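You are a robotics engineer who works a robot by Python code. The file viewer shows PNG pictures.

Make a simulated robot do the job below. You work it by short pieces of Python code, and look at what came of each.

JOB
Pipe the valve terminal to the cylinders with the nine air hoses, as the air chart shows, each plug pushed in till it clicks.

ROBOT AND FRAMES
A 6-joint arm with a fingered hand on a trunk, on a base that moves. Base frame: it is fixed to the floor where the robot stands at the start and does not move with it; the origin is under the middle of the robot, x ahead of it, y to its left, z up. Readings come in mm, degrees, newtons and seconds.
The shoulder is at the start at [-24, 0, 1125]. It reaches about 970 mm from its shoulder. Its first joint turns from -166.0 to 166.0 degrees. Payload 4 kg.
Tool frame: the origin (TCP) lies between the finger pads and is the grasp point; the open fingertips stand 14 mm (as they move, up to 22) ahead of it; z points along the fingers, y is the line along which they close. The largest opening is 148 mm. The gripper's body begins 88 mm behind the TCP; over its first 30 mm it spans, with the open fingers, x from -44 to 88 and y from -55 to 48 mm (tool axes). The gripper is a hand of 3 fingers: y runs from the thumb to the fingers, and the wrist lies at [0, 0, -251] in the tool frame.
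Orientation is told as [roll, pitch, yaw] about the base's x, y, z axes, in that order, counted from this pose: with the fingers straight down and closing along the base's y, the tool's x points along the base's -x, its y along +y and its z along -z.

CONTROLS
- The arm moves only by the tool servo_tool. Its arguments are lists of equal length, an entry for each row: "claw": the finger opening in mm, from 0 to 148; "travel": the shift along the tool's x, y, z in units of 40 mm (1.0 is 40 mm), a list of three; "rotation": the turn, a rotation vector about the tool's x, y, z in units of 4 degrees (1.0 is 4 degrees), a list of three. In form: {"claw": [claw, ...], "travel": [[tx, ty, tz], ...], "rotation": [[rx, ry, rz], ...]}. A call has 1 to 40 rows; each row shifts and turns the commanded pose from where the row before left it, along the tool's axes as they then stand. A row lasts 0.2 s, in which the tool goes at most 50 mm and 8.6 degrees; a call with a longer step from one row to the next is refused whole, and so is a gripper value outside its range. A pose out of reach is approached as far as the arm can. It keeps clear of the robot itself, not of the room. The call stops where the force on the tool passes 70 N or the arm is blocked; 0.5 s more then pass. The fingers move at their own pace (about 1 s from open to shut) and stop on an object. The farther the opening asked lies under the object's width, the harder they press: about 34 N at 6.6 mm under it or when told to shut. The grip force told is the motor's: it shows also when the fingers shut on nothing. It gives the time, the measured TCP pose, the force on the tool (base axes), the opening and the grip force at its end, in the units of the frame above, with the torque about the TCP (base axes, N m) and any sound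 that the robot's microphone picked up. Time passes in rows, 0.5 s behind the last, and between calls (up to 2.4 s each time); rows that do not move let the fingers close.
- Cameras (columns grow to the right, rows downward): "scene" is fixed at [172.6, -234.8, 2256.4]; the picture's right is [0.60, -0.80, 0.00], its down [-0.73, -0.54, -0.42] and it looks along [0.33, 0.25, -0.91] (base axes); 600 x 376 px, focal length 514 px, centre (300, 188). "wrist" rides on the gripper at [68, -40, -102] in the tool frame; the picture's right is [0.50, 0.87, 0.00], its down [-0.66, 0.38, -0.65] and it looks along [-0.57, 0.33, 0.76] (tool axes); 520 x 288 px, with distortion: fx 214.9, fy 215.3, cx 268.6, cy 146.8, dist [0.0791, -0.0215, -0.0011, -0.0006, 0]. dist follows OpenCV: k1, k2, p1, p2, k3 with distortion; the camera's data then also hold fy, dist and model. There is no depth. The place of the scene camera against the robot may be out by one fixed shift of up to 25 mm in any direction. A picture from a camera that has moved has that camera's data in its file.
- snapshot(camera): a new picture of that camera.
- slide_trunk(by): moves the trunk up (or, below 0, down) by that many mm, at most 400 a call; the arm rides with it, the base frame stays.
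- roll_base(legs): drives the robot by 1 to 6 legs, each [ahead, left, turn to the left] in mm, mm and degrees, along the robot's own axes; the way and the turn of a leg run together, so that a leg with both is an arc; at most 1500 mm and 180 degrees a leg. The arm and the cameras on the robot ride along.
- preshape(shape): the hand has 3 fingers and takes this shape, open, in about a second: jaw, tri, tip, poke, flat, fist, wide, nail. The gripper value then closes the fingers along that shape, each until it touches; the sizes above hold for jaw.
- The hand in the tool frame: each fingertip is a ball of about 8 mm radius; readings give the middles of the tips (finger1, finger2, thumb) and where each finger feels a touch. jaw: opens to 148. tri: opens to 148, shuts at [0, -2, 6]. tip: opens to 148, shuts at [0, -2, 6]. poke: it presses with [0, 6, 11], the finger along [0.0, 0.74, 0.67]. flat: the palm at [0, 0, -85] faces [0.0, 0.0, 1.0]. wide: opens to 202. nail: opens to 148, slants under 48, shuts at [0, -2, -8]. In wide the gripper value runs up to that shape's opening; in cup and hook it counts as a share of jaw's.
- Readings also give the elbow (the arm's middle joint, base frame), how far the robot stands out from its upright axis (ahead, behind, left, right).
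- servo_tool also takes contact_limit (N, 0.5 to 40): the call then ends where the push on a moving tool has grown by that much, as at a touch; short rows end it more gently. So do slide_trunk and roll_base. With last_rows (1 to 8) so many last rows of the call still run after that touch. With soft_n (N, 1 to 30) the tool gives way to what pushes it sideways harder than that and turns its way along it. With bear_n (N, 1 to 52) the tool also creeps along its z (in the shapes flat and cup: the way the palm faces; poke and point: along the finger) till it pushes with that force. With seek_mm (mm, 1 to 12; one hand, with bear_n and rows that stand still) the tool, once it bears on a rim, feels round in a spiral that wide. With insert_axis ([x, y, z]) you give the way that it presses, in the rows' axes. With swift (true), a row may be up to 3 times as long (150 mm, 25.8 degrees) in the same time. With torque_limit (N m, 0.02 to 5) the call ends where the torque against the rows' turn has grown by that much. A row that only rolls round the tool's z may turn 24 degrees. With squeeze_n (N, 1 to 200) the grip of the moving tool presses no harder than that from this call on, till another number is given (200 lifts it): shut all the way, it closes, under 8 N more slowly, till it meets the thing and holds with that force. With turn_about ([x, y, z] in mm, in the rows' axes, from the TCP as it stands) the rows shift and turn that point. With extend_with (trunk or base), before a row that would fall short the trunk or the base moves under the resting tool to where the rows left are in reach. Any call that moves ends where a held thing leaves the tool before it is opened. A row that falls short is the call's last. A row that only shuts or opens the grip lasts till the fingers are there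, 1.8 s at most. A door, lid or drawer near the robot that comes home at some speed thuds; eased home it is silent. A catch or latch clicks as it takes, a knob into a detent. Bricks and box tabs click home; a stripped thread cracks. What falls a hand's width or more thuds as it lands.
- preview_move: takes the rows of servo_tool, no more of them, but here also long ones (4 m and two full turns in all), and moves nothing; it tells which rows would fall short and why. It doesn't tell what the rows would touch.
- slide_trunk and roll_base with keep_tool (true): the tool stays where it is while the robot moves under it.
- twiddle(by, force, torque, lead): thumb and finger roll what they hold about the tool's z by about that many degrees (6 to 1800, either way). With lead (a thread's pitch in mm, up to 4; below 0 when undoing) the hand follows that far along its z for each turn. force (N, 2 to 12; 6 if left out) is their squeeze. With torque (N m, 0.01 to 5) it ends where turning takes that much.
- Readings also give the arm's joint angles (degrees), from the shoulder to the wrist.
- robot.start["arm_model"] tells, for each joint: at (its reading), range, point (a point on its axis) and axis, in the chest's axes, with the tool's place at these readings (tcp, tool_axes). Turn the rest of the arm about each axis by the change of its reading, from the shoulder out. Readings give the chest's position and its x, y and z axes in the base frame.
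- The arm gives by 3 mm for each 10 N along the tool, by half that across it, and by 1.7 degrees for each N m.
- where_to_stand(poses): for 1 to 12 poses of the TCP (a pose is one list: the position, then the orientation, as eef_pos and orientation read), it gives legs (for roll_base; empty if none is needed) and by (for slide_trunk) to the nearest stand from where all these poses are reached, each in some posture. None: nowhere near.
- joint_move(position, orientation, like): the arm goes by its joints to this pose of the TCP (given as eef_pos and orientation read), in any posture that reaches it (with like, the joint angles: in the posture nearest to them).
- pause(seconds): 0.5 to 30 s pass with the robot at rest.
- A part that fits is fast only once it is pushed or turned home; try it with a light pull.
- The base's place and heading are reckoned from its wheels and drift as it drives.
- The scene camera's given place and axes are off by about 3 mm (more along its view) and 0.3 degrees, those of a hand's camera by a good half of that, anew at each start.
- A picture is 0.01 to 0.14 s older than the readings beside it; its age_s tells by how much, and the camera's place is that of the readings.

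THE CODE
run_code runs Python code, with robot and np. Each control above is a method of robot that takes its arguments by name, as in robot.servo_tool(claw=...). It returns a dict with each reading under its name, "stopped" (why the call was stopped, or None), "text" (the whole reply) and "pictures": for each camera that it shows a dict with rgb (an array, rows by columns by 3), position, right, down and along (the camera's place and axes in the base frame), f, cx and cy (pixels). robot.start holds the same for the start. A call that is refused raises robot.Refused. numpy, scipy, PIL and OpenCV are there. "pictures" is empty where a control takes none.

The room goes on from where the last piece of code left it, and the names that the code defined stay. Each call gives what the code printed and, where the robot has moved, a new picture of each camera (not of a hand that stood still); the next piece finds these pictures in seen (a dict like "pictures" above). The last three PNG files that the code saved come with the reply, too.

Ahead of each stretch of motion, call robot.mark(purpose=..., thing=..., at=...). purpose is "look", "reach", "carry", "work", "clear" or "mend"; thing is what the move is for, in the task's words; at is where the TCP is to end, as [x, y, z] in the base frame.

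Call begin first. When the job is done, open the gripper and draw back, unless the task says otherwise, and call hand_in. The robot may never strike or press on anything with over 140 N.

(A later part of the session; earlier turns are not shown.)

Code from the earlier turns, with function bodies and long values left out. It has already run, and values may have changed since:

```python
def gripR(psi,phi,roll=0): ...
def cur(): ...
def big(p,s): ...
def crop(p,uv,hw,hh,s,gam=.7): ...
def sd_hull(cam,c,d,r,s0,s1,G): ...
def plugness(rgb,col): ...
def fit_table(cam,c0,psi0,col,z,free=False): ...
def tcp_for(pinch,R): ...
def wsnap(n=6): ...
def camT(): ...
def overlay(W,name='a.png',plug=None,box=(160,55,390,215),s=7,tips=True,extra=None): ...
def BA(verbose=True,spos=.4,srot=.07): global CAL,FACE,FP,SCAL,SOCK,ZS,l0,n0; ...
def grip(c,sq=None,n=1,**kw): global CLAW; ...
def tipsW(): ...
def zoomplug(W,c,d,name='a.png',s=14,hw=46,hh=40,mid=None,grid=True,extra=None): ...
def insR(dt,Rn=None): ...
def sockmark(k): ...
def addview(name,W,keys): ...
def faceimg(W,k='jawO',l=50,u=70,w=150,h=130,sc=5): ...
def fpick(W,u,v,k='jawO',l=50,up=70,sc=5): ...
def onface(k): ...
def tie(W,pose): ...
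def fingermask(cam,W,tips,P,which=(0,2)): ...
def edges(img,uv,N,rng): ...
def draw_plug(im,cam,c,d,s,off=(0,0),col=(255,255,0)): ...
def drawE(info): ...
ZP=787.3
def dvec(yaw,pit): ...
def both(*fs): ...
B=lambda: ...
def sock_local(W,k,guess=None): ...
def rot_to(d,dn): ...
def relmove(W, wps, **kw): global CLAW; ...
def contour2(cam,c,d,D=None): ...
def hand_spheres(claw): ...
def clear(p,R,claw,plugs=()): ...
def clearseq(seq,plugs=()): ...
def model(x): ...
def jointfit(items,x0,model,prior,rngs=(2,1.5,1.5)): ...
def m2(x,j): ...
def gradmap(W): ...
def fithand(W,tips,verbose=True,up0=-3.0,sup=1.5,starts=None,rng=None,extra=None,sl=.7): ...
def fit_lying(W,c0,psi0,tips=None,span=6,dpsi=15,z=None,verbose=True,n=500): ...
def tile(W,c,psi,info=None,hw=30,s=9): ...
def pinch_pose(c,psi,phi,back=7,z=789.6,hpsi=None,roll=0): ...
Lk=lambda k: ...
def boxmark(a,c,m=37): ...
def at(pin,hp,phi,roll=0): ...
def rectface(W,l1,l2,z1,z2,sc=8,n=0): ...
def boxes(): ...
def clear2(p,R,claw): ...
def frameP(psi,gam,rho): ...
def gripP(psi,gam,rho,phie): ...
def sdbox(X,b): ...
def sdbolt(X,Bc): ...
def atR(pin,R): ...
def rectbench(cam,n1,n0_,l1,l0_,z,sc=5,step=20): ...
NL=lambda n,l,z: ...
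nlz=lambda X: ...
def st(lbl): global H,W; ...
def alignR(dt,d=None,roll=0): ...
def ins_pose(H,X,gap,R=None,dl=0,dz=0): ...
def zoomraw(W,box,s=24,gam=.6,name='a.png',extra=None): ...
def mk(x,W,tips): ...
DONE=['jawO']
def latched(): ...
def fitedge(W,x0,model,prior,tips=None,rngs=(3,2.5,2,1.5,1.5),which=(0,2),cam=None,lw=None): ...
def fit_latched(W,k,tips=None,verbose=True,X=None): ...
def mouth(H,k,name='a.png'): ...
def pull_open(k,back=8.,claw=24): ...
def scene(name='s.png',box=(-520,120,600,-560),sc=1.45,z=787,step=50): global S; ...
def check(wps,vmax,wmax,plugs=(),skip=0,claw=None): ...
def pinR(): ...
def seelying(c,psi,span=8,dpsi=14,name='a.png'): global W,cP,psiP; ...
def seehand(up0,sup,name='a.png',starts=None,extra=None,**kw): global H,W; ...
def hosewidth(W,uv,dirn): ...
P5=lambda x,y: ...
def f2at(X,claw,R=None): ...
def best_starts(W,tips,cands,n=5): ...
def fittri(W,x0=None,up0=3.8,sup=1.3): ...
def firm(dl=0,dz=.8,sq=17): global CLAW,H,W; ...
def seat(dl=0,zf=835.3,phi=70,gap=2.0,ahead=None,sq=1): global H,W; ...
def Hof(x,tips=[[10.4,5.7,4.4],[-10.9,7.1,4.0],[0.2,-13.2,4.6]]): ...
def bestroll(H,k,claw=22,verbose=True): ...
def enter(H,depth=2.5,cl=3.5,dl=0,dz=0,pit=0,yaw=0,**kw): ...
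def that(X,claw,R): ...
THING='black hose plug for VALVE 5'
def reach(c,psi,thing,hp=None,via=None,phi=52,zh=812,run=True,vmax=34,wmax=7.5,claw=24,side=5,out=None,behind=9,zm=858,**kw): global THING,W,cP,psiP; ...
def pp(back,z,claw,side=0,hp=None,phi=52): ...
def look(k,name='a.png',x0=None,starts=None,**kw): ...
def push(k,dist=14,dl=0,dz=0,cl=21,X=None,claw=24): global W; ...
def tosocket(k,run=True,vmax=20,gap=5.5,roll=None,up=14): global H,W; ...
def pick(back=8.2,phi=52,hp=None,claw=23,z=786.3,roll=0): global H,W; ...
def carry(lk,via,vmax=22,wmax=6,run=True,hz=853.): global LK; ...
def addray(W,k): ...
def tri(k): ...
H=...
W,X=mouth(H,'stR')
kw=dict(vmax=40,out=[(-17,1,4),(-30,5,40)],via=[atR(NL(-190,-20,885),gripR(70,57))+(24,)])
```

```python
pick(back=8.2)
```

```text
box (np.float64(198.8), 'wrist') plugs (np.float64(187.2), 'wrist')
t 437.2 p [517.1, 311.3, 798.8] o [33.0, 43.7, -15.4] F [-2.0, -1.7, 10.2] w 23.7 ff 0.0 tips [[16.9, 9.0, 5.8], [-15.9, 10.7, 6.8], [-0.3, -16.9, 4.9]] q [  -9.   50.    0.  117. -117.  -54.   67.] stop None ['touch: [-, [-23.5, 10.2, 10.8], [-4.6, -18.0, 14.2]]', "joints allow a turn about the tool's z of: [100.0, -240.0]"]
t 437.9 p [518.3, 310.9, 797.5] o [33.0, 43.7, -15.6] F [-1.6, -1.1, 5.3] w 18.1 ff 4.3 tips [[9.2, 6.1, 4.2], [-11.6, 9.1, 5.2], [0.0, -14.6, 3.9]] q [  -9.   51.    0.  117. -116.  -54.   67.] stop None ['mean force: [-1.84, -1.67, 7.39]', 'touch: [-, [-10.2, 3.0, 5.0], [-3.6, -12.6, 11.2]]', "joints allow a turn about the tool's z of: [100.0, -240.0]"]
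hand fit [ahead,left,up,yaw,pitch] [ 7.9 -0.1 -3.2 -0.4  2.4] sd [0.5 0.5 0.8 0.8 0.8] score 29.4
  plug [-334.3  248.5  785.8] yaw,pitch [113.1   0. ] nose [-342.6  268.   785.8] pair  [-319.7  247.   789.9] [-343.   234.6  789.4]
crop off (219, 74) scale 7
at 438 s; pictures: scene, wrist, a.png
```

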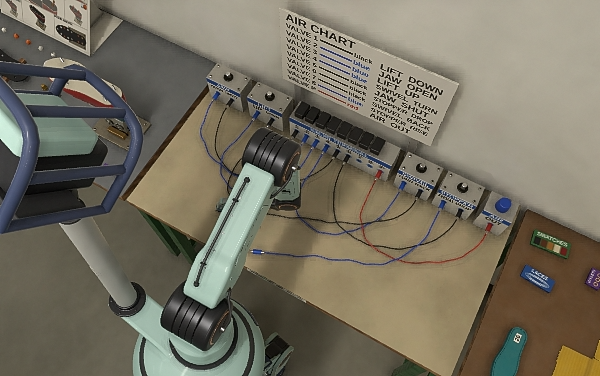

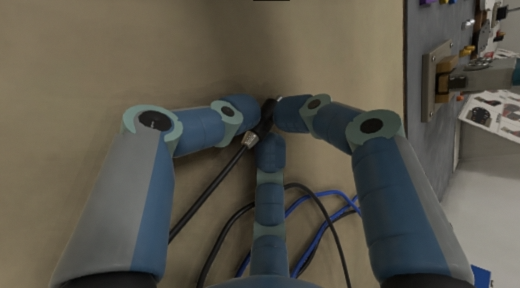

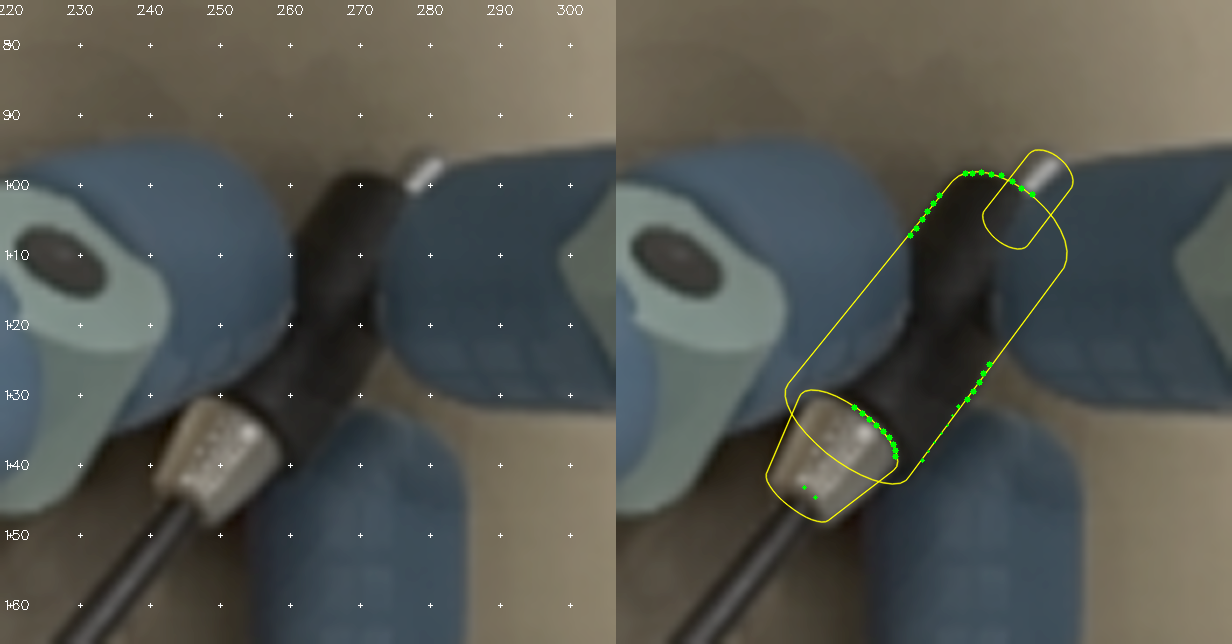

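```python
carry('v6',via=[atR(NL(-288,226,840),gripR(102,53)),atR(NL(-168,166,868),gripR(58,56)),atR(NL(-72,52,867),gripR(21,60))],vmax=22); scene()
```

```text
path rows 23 ikerr 0.0 j5max -53 dq 7 q end [  1.  46. 119. -10. -55.  61.] box (16.3, 'f10', 22) table (10.7, 'f20', 0) plugs (12.4, 'f20', 22) OK
t 442.8 p [842.8, 101.2, 863.1] o [43.7, 49.9, -120.6] F [-0.4, -1.0, -0.3] w 16.2 ff 2.9 tips [[10.1, 4.7, 4.1], [-13.2, 7.1, 5.0], [0.2, -15.0, 4.7]] q [  1.  46.   0. 120. -10. -55.  61.] stop None ['touch: [-, [-10.7, 1.3, 5.7], [-4.1, -9.6, 6.0]]', "joints allow a turn about the tool's z of: [110.0, -230.0]"]
  err [-0.5  0.6  1.4] [-0.1 -0.3  0.2] rows 23
hand fit [ahead,left,up,yaw,pitch] [ 7.1  1.  -0.9 -2.5 -0.5] sd [1.1 1.1 1.5 1.4 1.4] score 22.6
  plug [-29.3  -8.5 854.8] yaw,pitch [-1.8  6.7] nose [ -8.2  -9.2 857.3] pair  [-36.5 -22.  853.8] [-36.9   3.8 854.4]
crop off (218, 74) scale 7
at 443 s; pictures: scene, wrist, a.png, s.png
```

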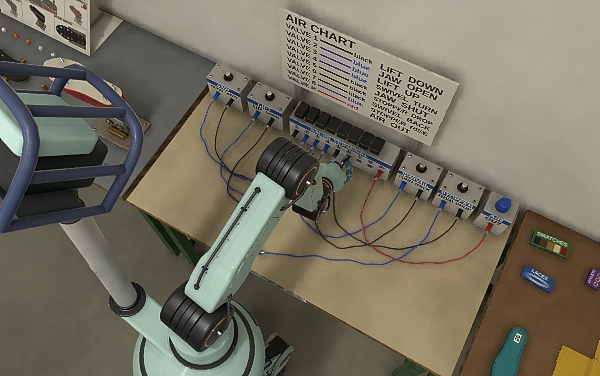

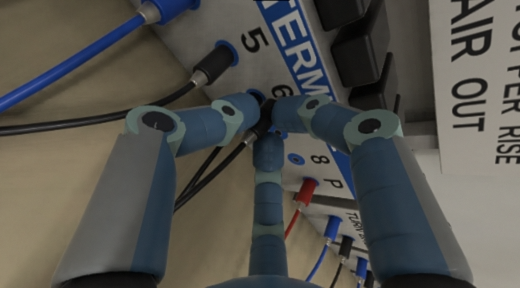

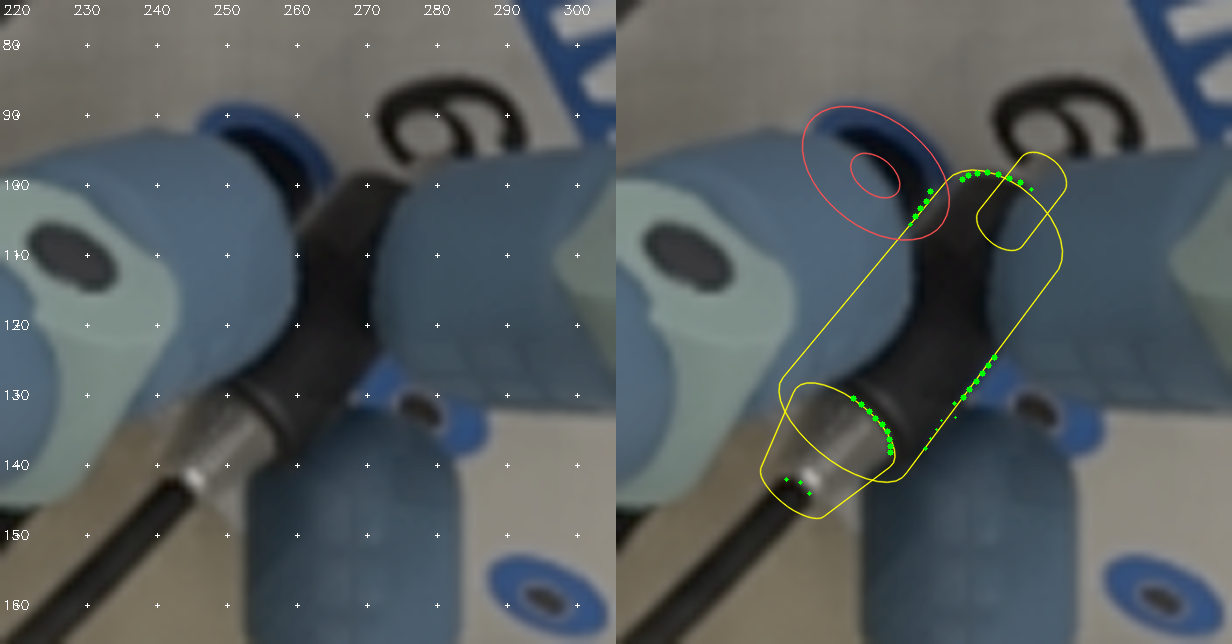

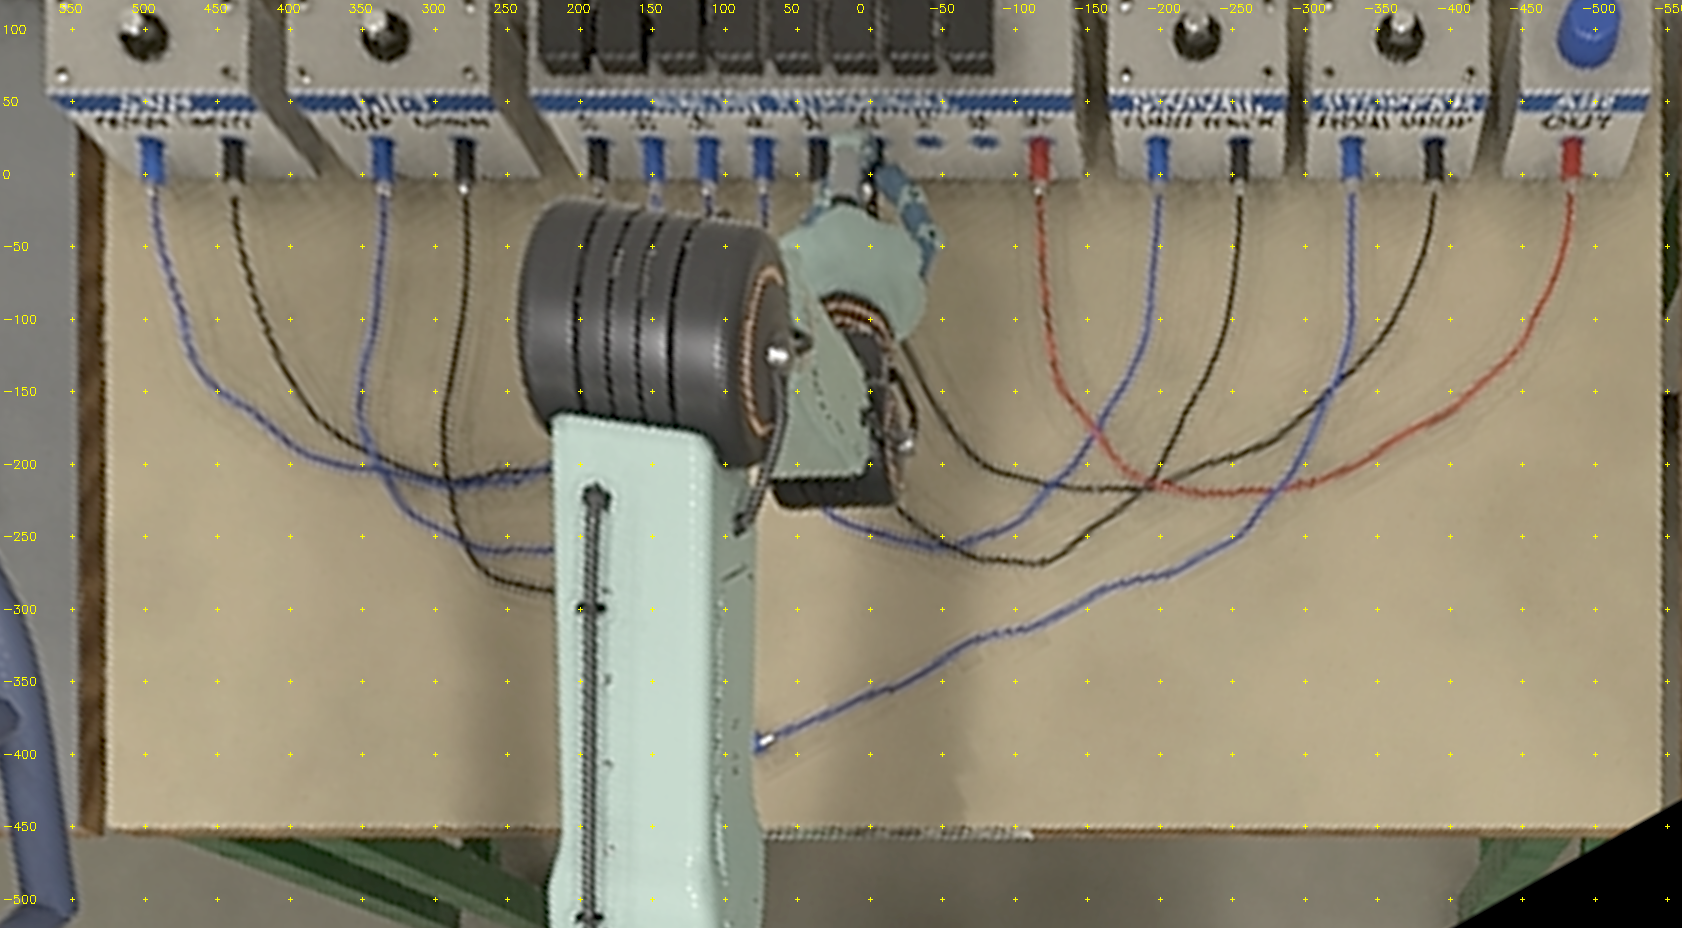

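```python
print(H['x'],LK,THING)
pz=seat(dl=0,ahead=7.6,zf=835.4)
```

```text
[ 7.1  1.  -0.9 -2.5 -0.5] v6 black hose plug for VALVE 7
t 444.5 p [846.6, 100.8, 842.3] o [54.3, 54.5, -112.2] F [-0.1, 0.1, 0.3] w 14.3 ff 1.0 tips [[14.0, 8.1, 5.9], [-12.9, 6.8, 5.6], [0.1, -16.0, 5.7]] q [  1.  54.   0. 117. -10. -69.  60.] stop None ['touch: [[8.7, 5.3, 9.0], -, -]', "joints allow a turn about the tool's z of: [110.0, -230.0]"]
hand fit [ahead,left,up,yaw,pitch] [ 5.4  1.2  9.6 -4.9 -9.2] sd [1.  0.6 0.8 0.7 0.6] score 34.4
  plug [-26.8  -8.3 843.2] yaw,pitch [-4.1  5.9] nose [ -5.7  -9.8 845.4] pair  [-30.9 -22.5 833.1] [-31.2   3.8 832.9]
crop off (228, 72) scale 7
pair height 833.0
at 444 s; pictures: scene, wrist, a.png
```

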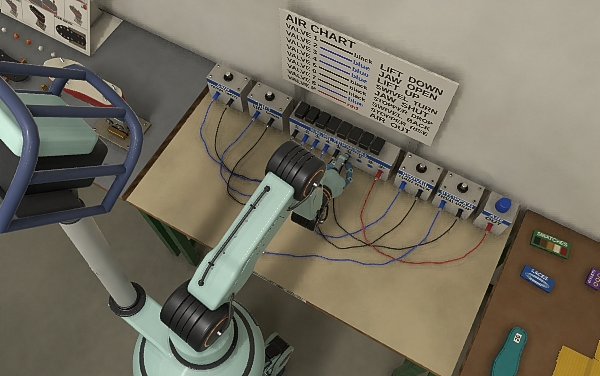

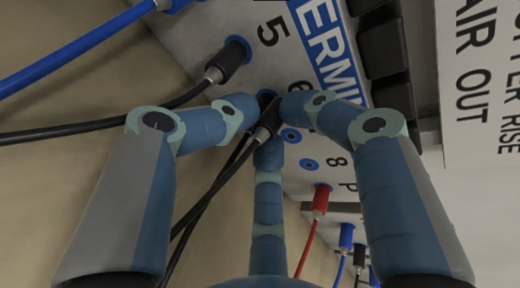

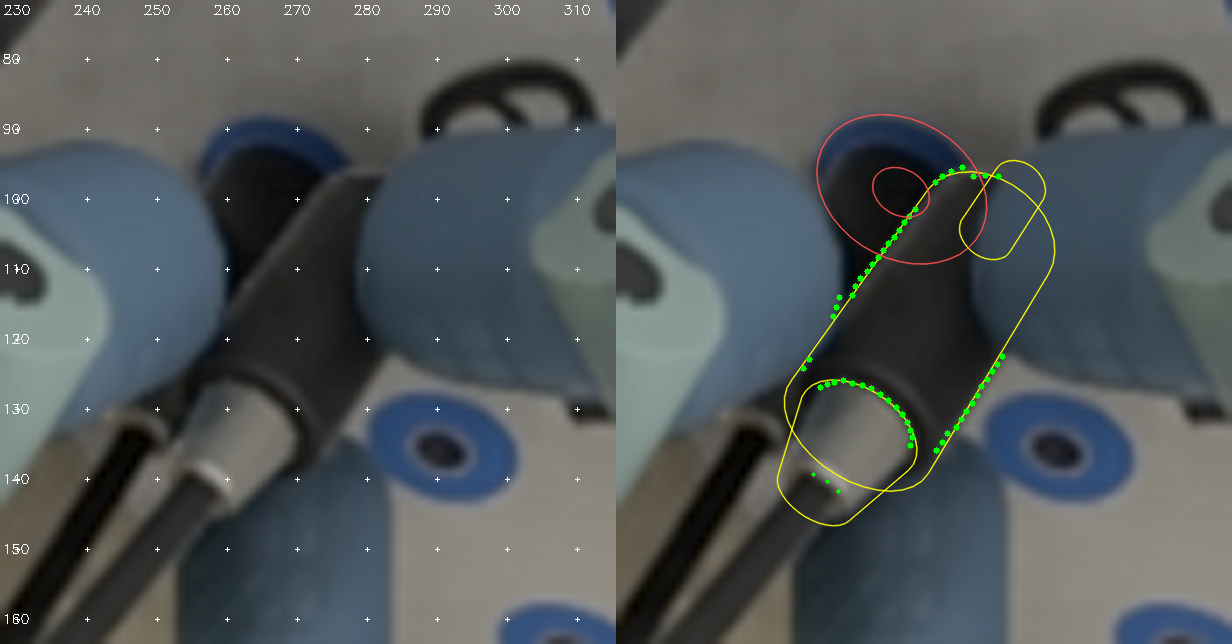

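```python
firm(dz=2.6)
print(H['x'])
```

```text
t 445.2 p [846.7, 100.8, 844.7] o [54.1, 54.4, -112.2] F [0.5, -0.1, 1.3] w 14.8 ff 12.1 tips [[10.6, 5.8, 5.3], [-10.1, 5.5, 5.1], [0.3, -13.0, 5.2]] q [  1.  53.   0. 118. -10. -68.  60.] stop None ['touch: [[7.0, 3.7, 6.7], [-6.0, 3.1, 4.3], [-1.3, -7.3, 3.0]]', "joints allow a turn about the tool's z of: [110.0, -230.0]"]
hand fit [ahead,left,up,yaw,pitch] [  5.6  -0.1   5.7  -3.1 -16.2] sd [0.7 0.4 0.5 0.5 0.6] score 27.2
crop off (226, 73) scale 7
[  5.6  -0.1   5.7  -3.1 -16.2]
at 445 s; pictures: scene, wrist, b.png
```

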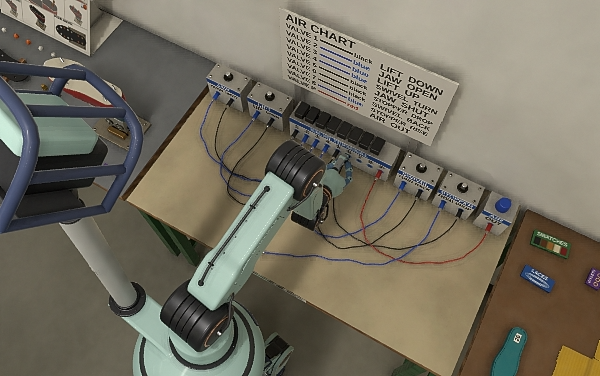

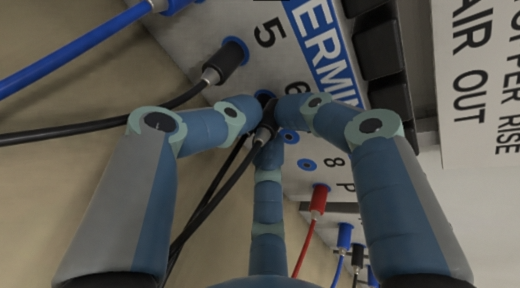

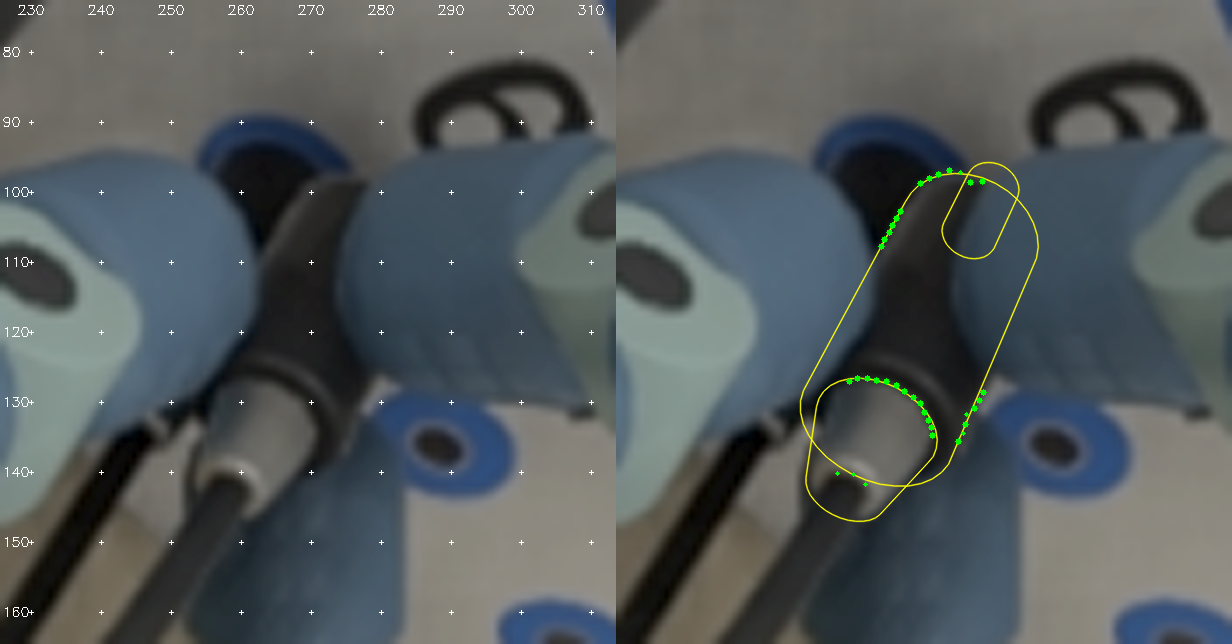

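```python
print(tosocket('v7',vmax=12))
print(H['x'])
```

```text
roll -5 plug room 4.6 table 25.5 box 1.1
path rows 8 ikerr 0.0 j5max -68 dq 2 q end [  8.  56. 114. -20. -70.  56.] box (16.6, 'f10', 6) table (26.9, 'th3', 6) plugs (5.8, 'th0', 1) OK
t 447.2 p [851.8, 61.9, 833.1] o [59.5, 50.9, -103.5] F [-0.1, 0.1, -0.1] w 14.0 ff 11.7 tips [[10.6, 5.8, 5.3], [-10.1, 5.5, 5.1], [0.3, -13.0, 5.2]] q [  8.  56.   0. 114. -19. -70.  57.] stop None ['touch: [[5.9, 4.7, 7.5], [-6.8, 2.7, 4.6], [-1.4, -8.3, 4.0]]', "joints allow a turn about the tool's z of: [110.0, -220.0]"]
  err [ 1.8 -1.4  1.3] [ 0.2  0.1 -0.1] rows 8
hand fit [ahead,left,up,yaw,pitch] [  5.9  -0.7   5.3  -5.4 -18.4] sd [1.4 0.8 0.9 0.8 0.6] score 27.3
crop off (234, 70) scale 9
socket local off [ 0.4 -0.2  0.3] 25 | nose - socket [-3.7 -1.7 -1. ] yaw,pitch [-0.1 -1.8]
True
[  5.9  -0.7   5.3  -5.4 -18.4]
at 447 s; pictures: scene, wrist, a.png
```

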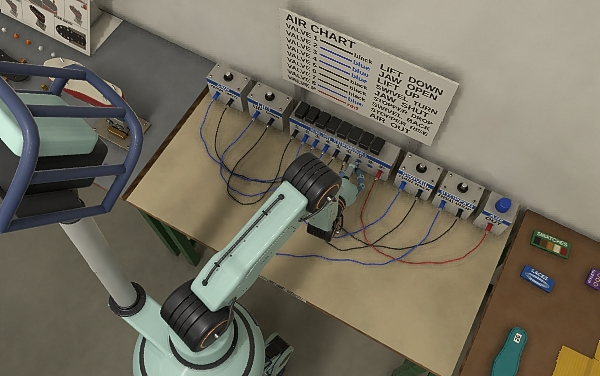

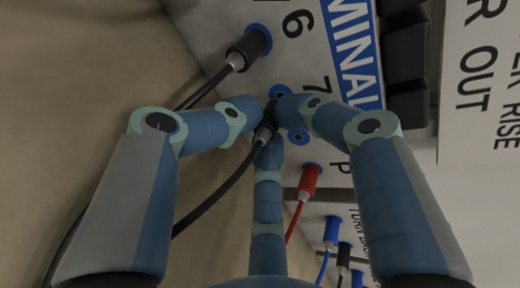

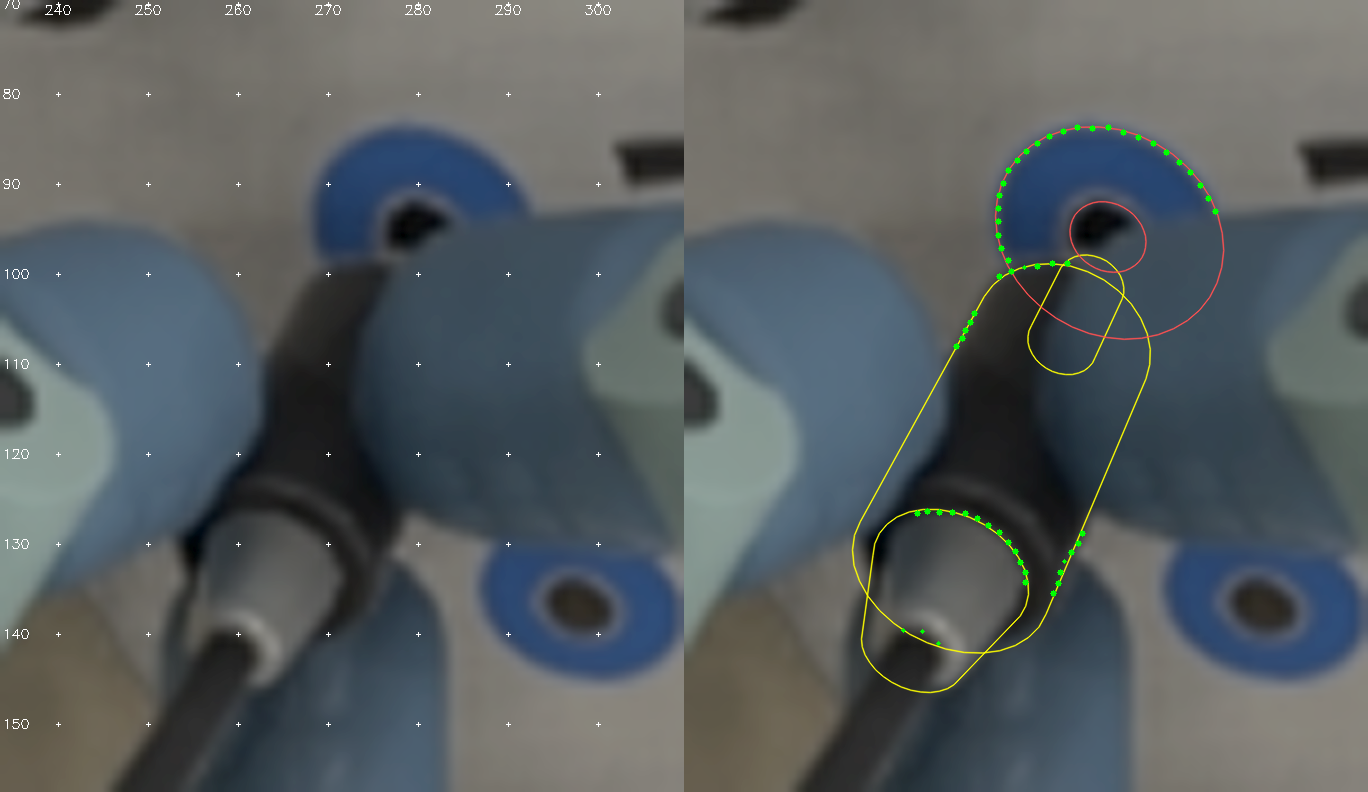

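```python
enter(H,pit=1.5); W,X=mouth(H,'v7')
```

```text
t 448.9 p [854.2, 65.4, 832.1] o [64.7, 51.9, -99.1] F [-0.3, -0.5, 0.4] w 13.5 ff 17.3 tips [[10.5, 5.6, 5.1], [-10.1, 5.5, 5.1], [0.5, -11.8, 4.5]] q [  8.  59.   0. 113. -20. -74.  56.] stop stopped in row 5: the force on the tool changed by as much as was asked; the commanded pose now lies on the row's line, as far along as the tool got ['touch: [[6.2, 4.4, 5.9], [-5.8, 3.3, 4.3], [-0.8, -8.4, 4.6]]', "joints allow a turn about the tool's z of: [110.0, -220.0]", "stopped in row 5: the force on the tool changed by as much as was asked; the commanded pose now lies on the row's line, as far along as the tool got"]
nose-socket (grip assumed unchanged) [-0.8  1.3  0.8] 17
at 449 s; pictures: scene, wrist, a.png
```

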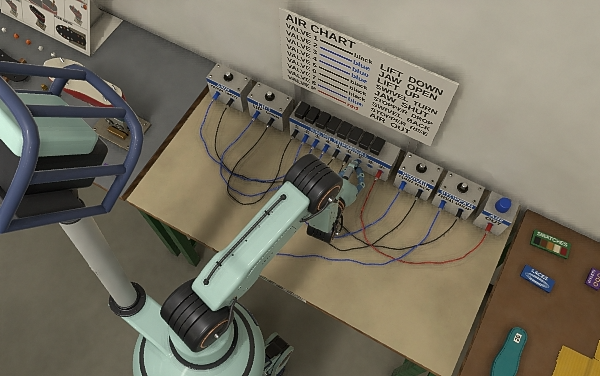

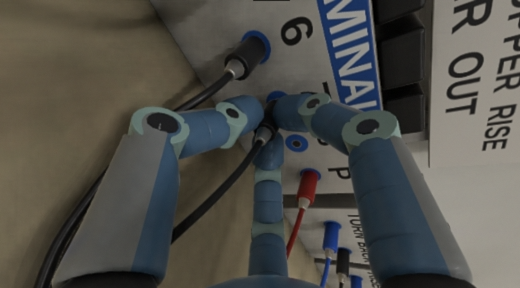

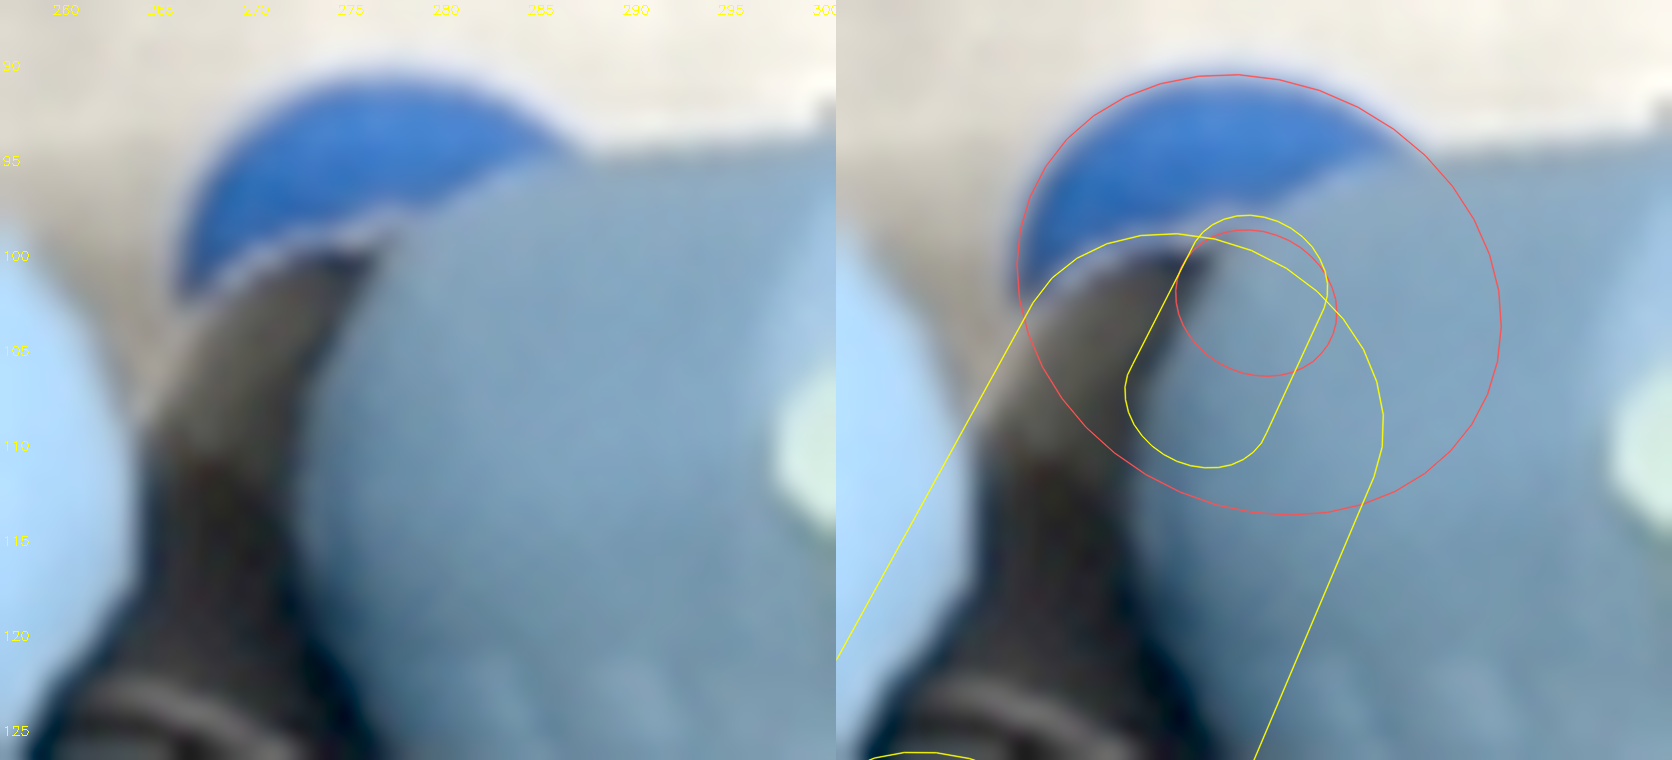

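```python
x=H['x'].copy()
H2=look('v7',starts=[x,x+[-.7,0,.3,-1,-1],x+[.7,0,0,1,1],x+[-1,0,0,0,3],x+[-1,0,0,0,-3]])
```

```text
hand fit [ahead,left,up,yaw,pitch] [  6.3  -0.4   4.8  -7.5 -17.7] sd [1.  0.6 0.7 0.7 0.6] score 24.8
crop off (235, 71) scale 9
socket local off [-0.3 -0.4 -0.2] 17 | nose - socket [-0.5  0.1  1.1] yaw,pitch [-1.7  2.4]
at 449 s; pictures: a.png
```

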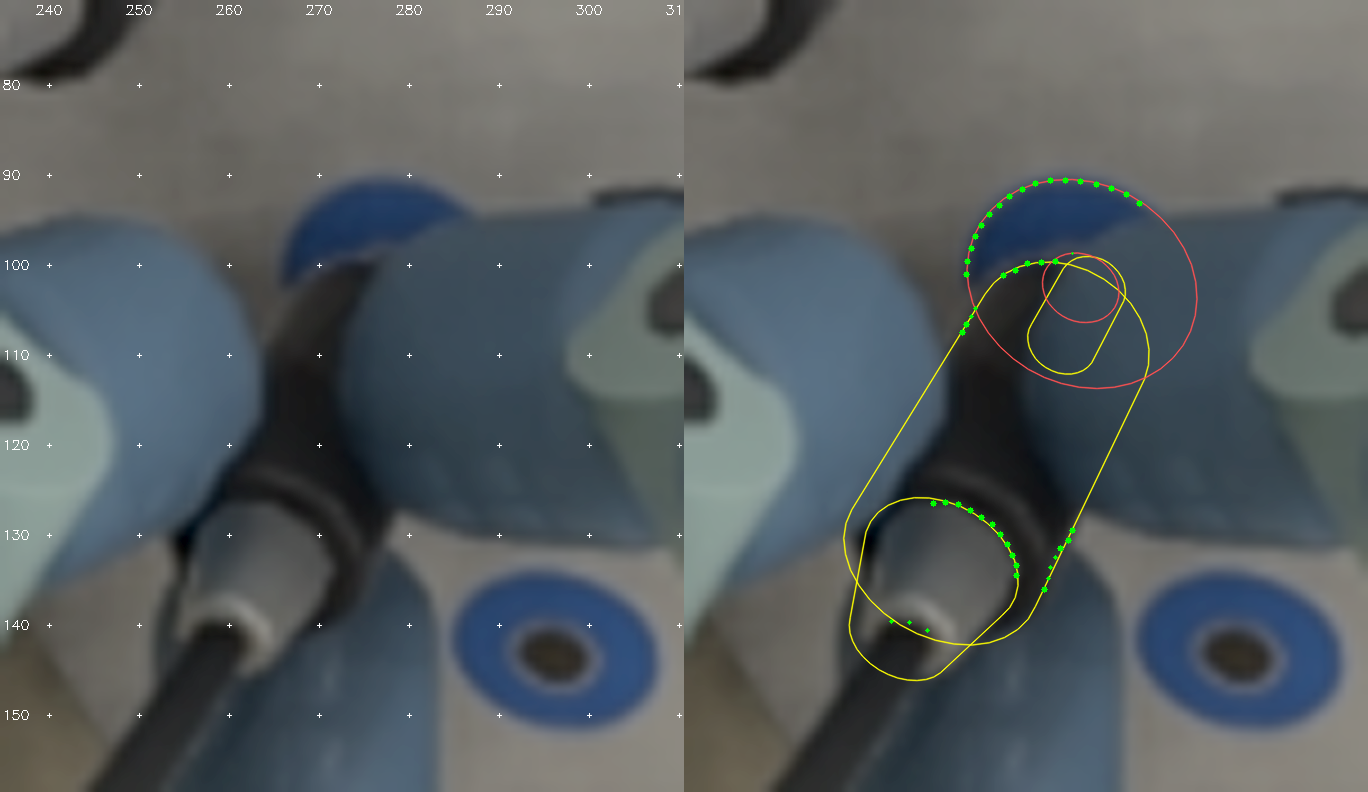

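```python
H=H2
enter(H,pit=2,yaw=-1,dl=-.3); W,X=mouth(H,'v7')
```

```text
t 450.3 p [854.5, 65.3, 831.8] o [64.2, 51.4, -99.0] F [-0.2, -1.0, 0.5] w 12.6 ff 16.9 tips [[10.5, 5.6, 5.1], [-10.1, 5.5, 5.1], [0.5, -11.8, 4.5]] q [  8.  58.   0. 113. -20. -73.  56.] stop stopped in row 4: the force on the tool changed by as much as was asked; the commanded pose now lies on the row's line, as far along as the tool got ['touch: [[6.0, 3.6, 6.2], [-6.4, 2.5, 3.9], [-0.9, -6.8, 3.8]]', "joints allow a turn about the tool's z of: [110.0, -220.0]", "stopped in row 4: the force on the tool changed by as much as was asked; the commanded pose now lies on the row's line, as far along as the tool got"]
nose-socket (grip assumed unchanged) [0.  0.1 0.5] 16
at 450 s; pictures: scene, wrist, a.png
```

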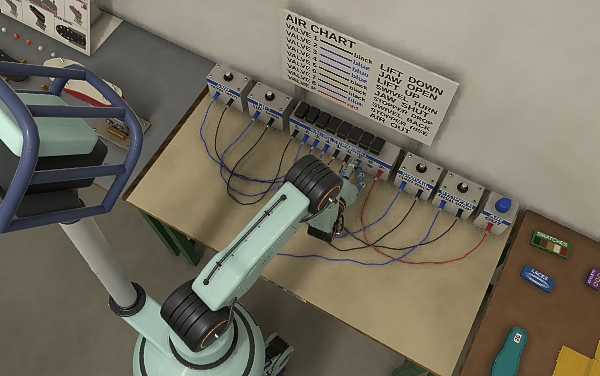

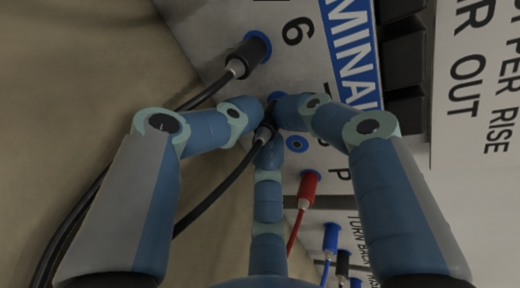

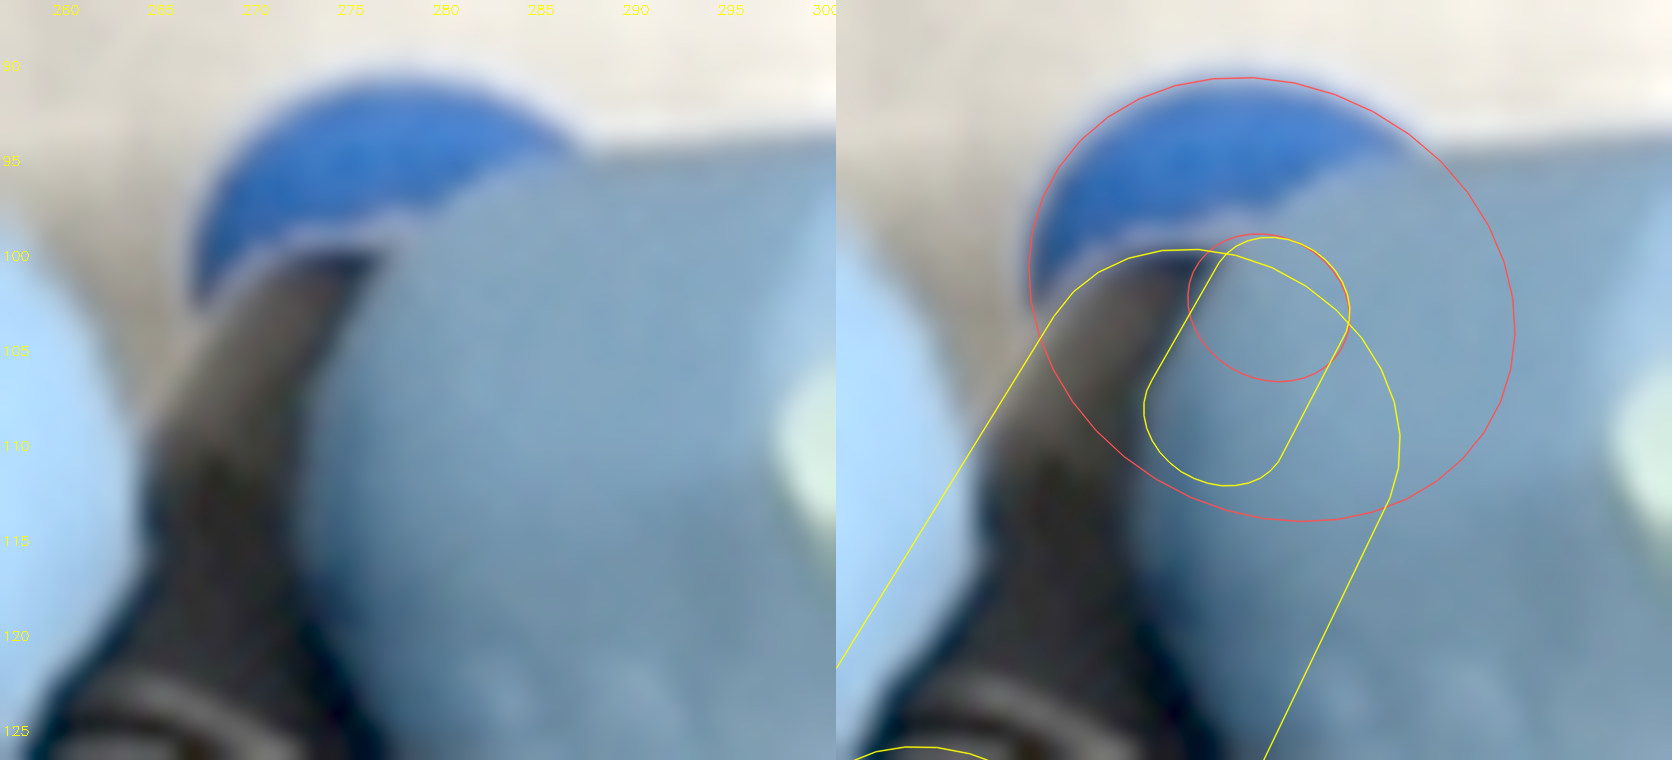

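```python
if push('v7',X=X,dist=13,cl=19,dl=-.5): scene()
```

```text
t 451.8 p [863.3, 66.3, 830.5] o [64.1, 51.4, -99.0] F [-10.0, -1.0, 1.5] w 13.0 ff 17.0 tips [[9.9, 5.1, 4.8], [-10.8, 5.2, 5.1], [0.1, -13.1, 5.2]] q [  8.  59.   0. 111. -20. -72.  56.] stop None ['touch: [[6.8, 3.2, 5.8], [-7.6, 3.0, 3.8], [-1.1, -7.8, 3.4]]', "joints allow a turn about the tool's z of: [110.0, -220.0]", 'heard: snap']
advanced [ 8.9 -0.2 -1.3] snap True
t 452.9 p [860.7, 65.4, 830.7] o [64.4, 51.5, -98.8] F [4.6, 0.4, 1.8] w 12.0 ff 17.2 tips [[10.5, 6.8, 4.4], [-11.2, 6.3, 4.4], [-0.6, -12.0, 5.1]] q [  8.  59.   0. 112. -20. -73.  56.] stop None ['touch: [[6.0, 4.7, 5.9], [-6.0, 3.5, 4.7], [-0.7, -7.1, 3.3]]', "joints allow a turn about the tool's z of: [110.0, -220.0]"]
pull 4.6 N, moved -2.7
t 454.6 p [860.7, 65.2, 830.9] o [64.3, 51.5, -98.8] F [0.0, -1.1, -0.9] w 25.2 ff 0.2 tips [[18.5, 10.0, 6.0], [-18.2, 10.9, 5.5], [-0.3, -22.0, 6.6]] q [  8.  58.   0. 112. -20. -72.  56.] stop None ['mean force: [0.65, -0.33, 1.14]', "joints allow a turn about the tool's z of: [110.0, -220.0]"]
at 455 s; pictures: scene, wrist, s.png
```

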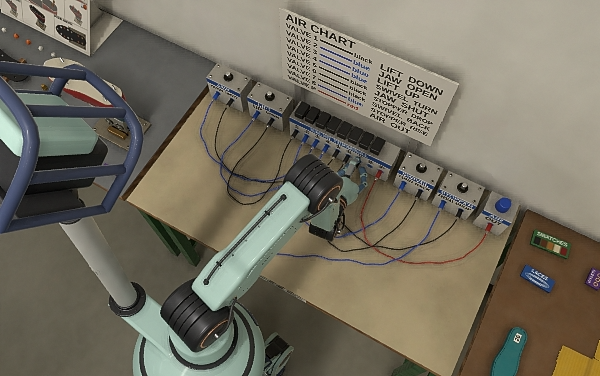

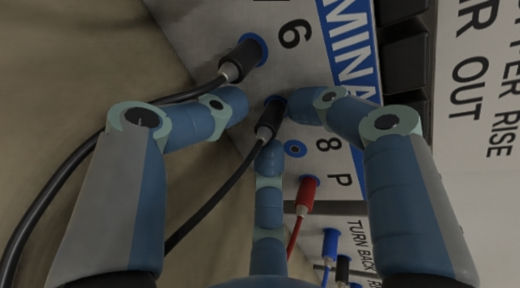

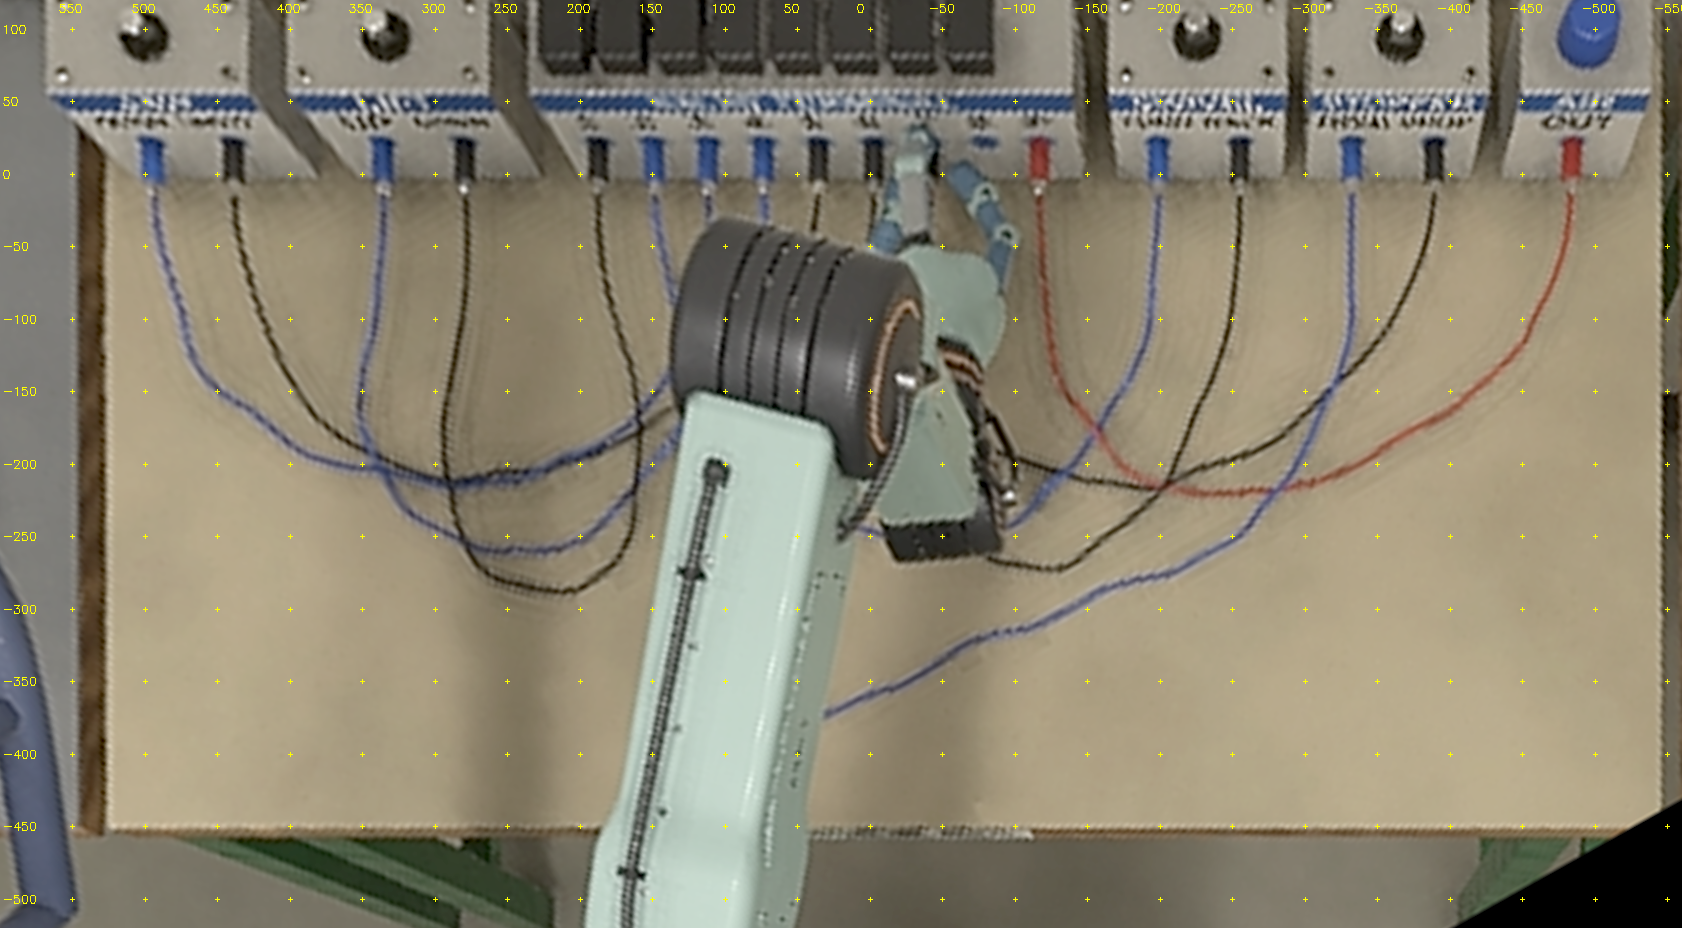

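```python
print(DONE, nlz(cur()[0]))
```

```text
['jawO', 'jawS', 'liftU', 'liftD', 'v2', 'v3', 'v1', 'v5', 'v6', 'v4', 'vP', 'swT', 'swB', 'stD', 'out', 'stR', 'v7'] [-24.4 -47.3 830.9]
at 455 s; pictures: none, as the robot has not moved
```

```python
c9=NL(-396,86,ZP)
via9=[atR(NL(-150,-30,890),gripR(35,56))+(24,),atR(NL(-320,30,868),gripR(90,55))+(24,)]
print(reach(c9,118,'blue hose plug for VALVE 8',out=[(-17,0,5),(-30,-2,44)],via=via9,run=False))
P,Rg=pinch_pose(c9,118,52,back=8.2,z=786.3)
print(P, clear(P,Rg,23,latched())['table'])
```

```text
path rows 19 ikerr 0.0 j5max -54 dq 10 q end [  17.   46.  126. -134.  -54.   59.] box (21.6, 'f10', 0) table (20.1, 'th0', 18) plugs (5.5, 'f20', 0) OK
True
[478.4 142.4 796.9] (np.float64(-3.5), 'th0')
at 455 s; pictures: none, as the robot has not moved
```

```python
reach(c9,118,'blue hose plug for VALVE 8',out=[(-17,0,5),(-30,-2,44)],via=via9,span=10)
```

```text
path rows 19 ikerr 0.0 j5max -54 dq 10 q end [  17.   46.  126. -134.  -54.   59.] box (21.6, 'f10', 0) table (20.1, 'th0', 18) plugs (5.5, 'f20', 0) OK
t 458.8 p [474.3, 139.4, 821.6] o [32.7, 43.4, -18.9] F [0.7, -0.3, -0.2] w 24.0 ff 0.1 tips [[18.5, 10.0, 6.0], [-17.0, 11.7, 6.7], [-0.2, -20.3, 6.0]] q [  17.   46.    0.  126. -134.  -54.   59.] stop None ["joints allow a turn about the tool's z of: [110.0, -230.0]"]
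  err [0.1 0.9 0.8] [ 0.2  0.3 -0.1] rows 19
lying [475.3 148.8 120.4] sd [0.1 0.1 0.4] score 45.1 from face 395.7
nlz [-395.7   85.7  787.3] diff to guess [ 0.3 -0.3  0. ] 2.4
at 459 s; pictures: scene, wrist, a.png
```

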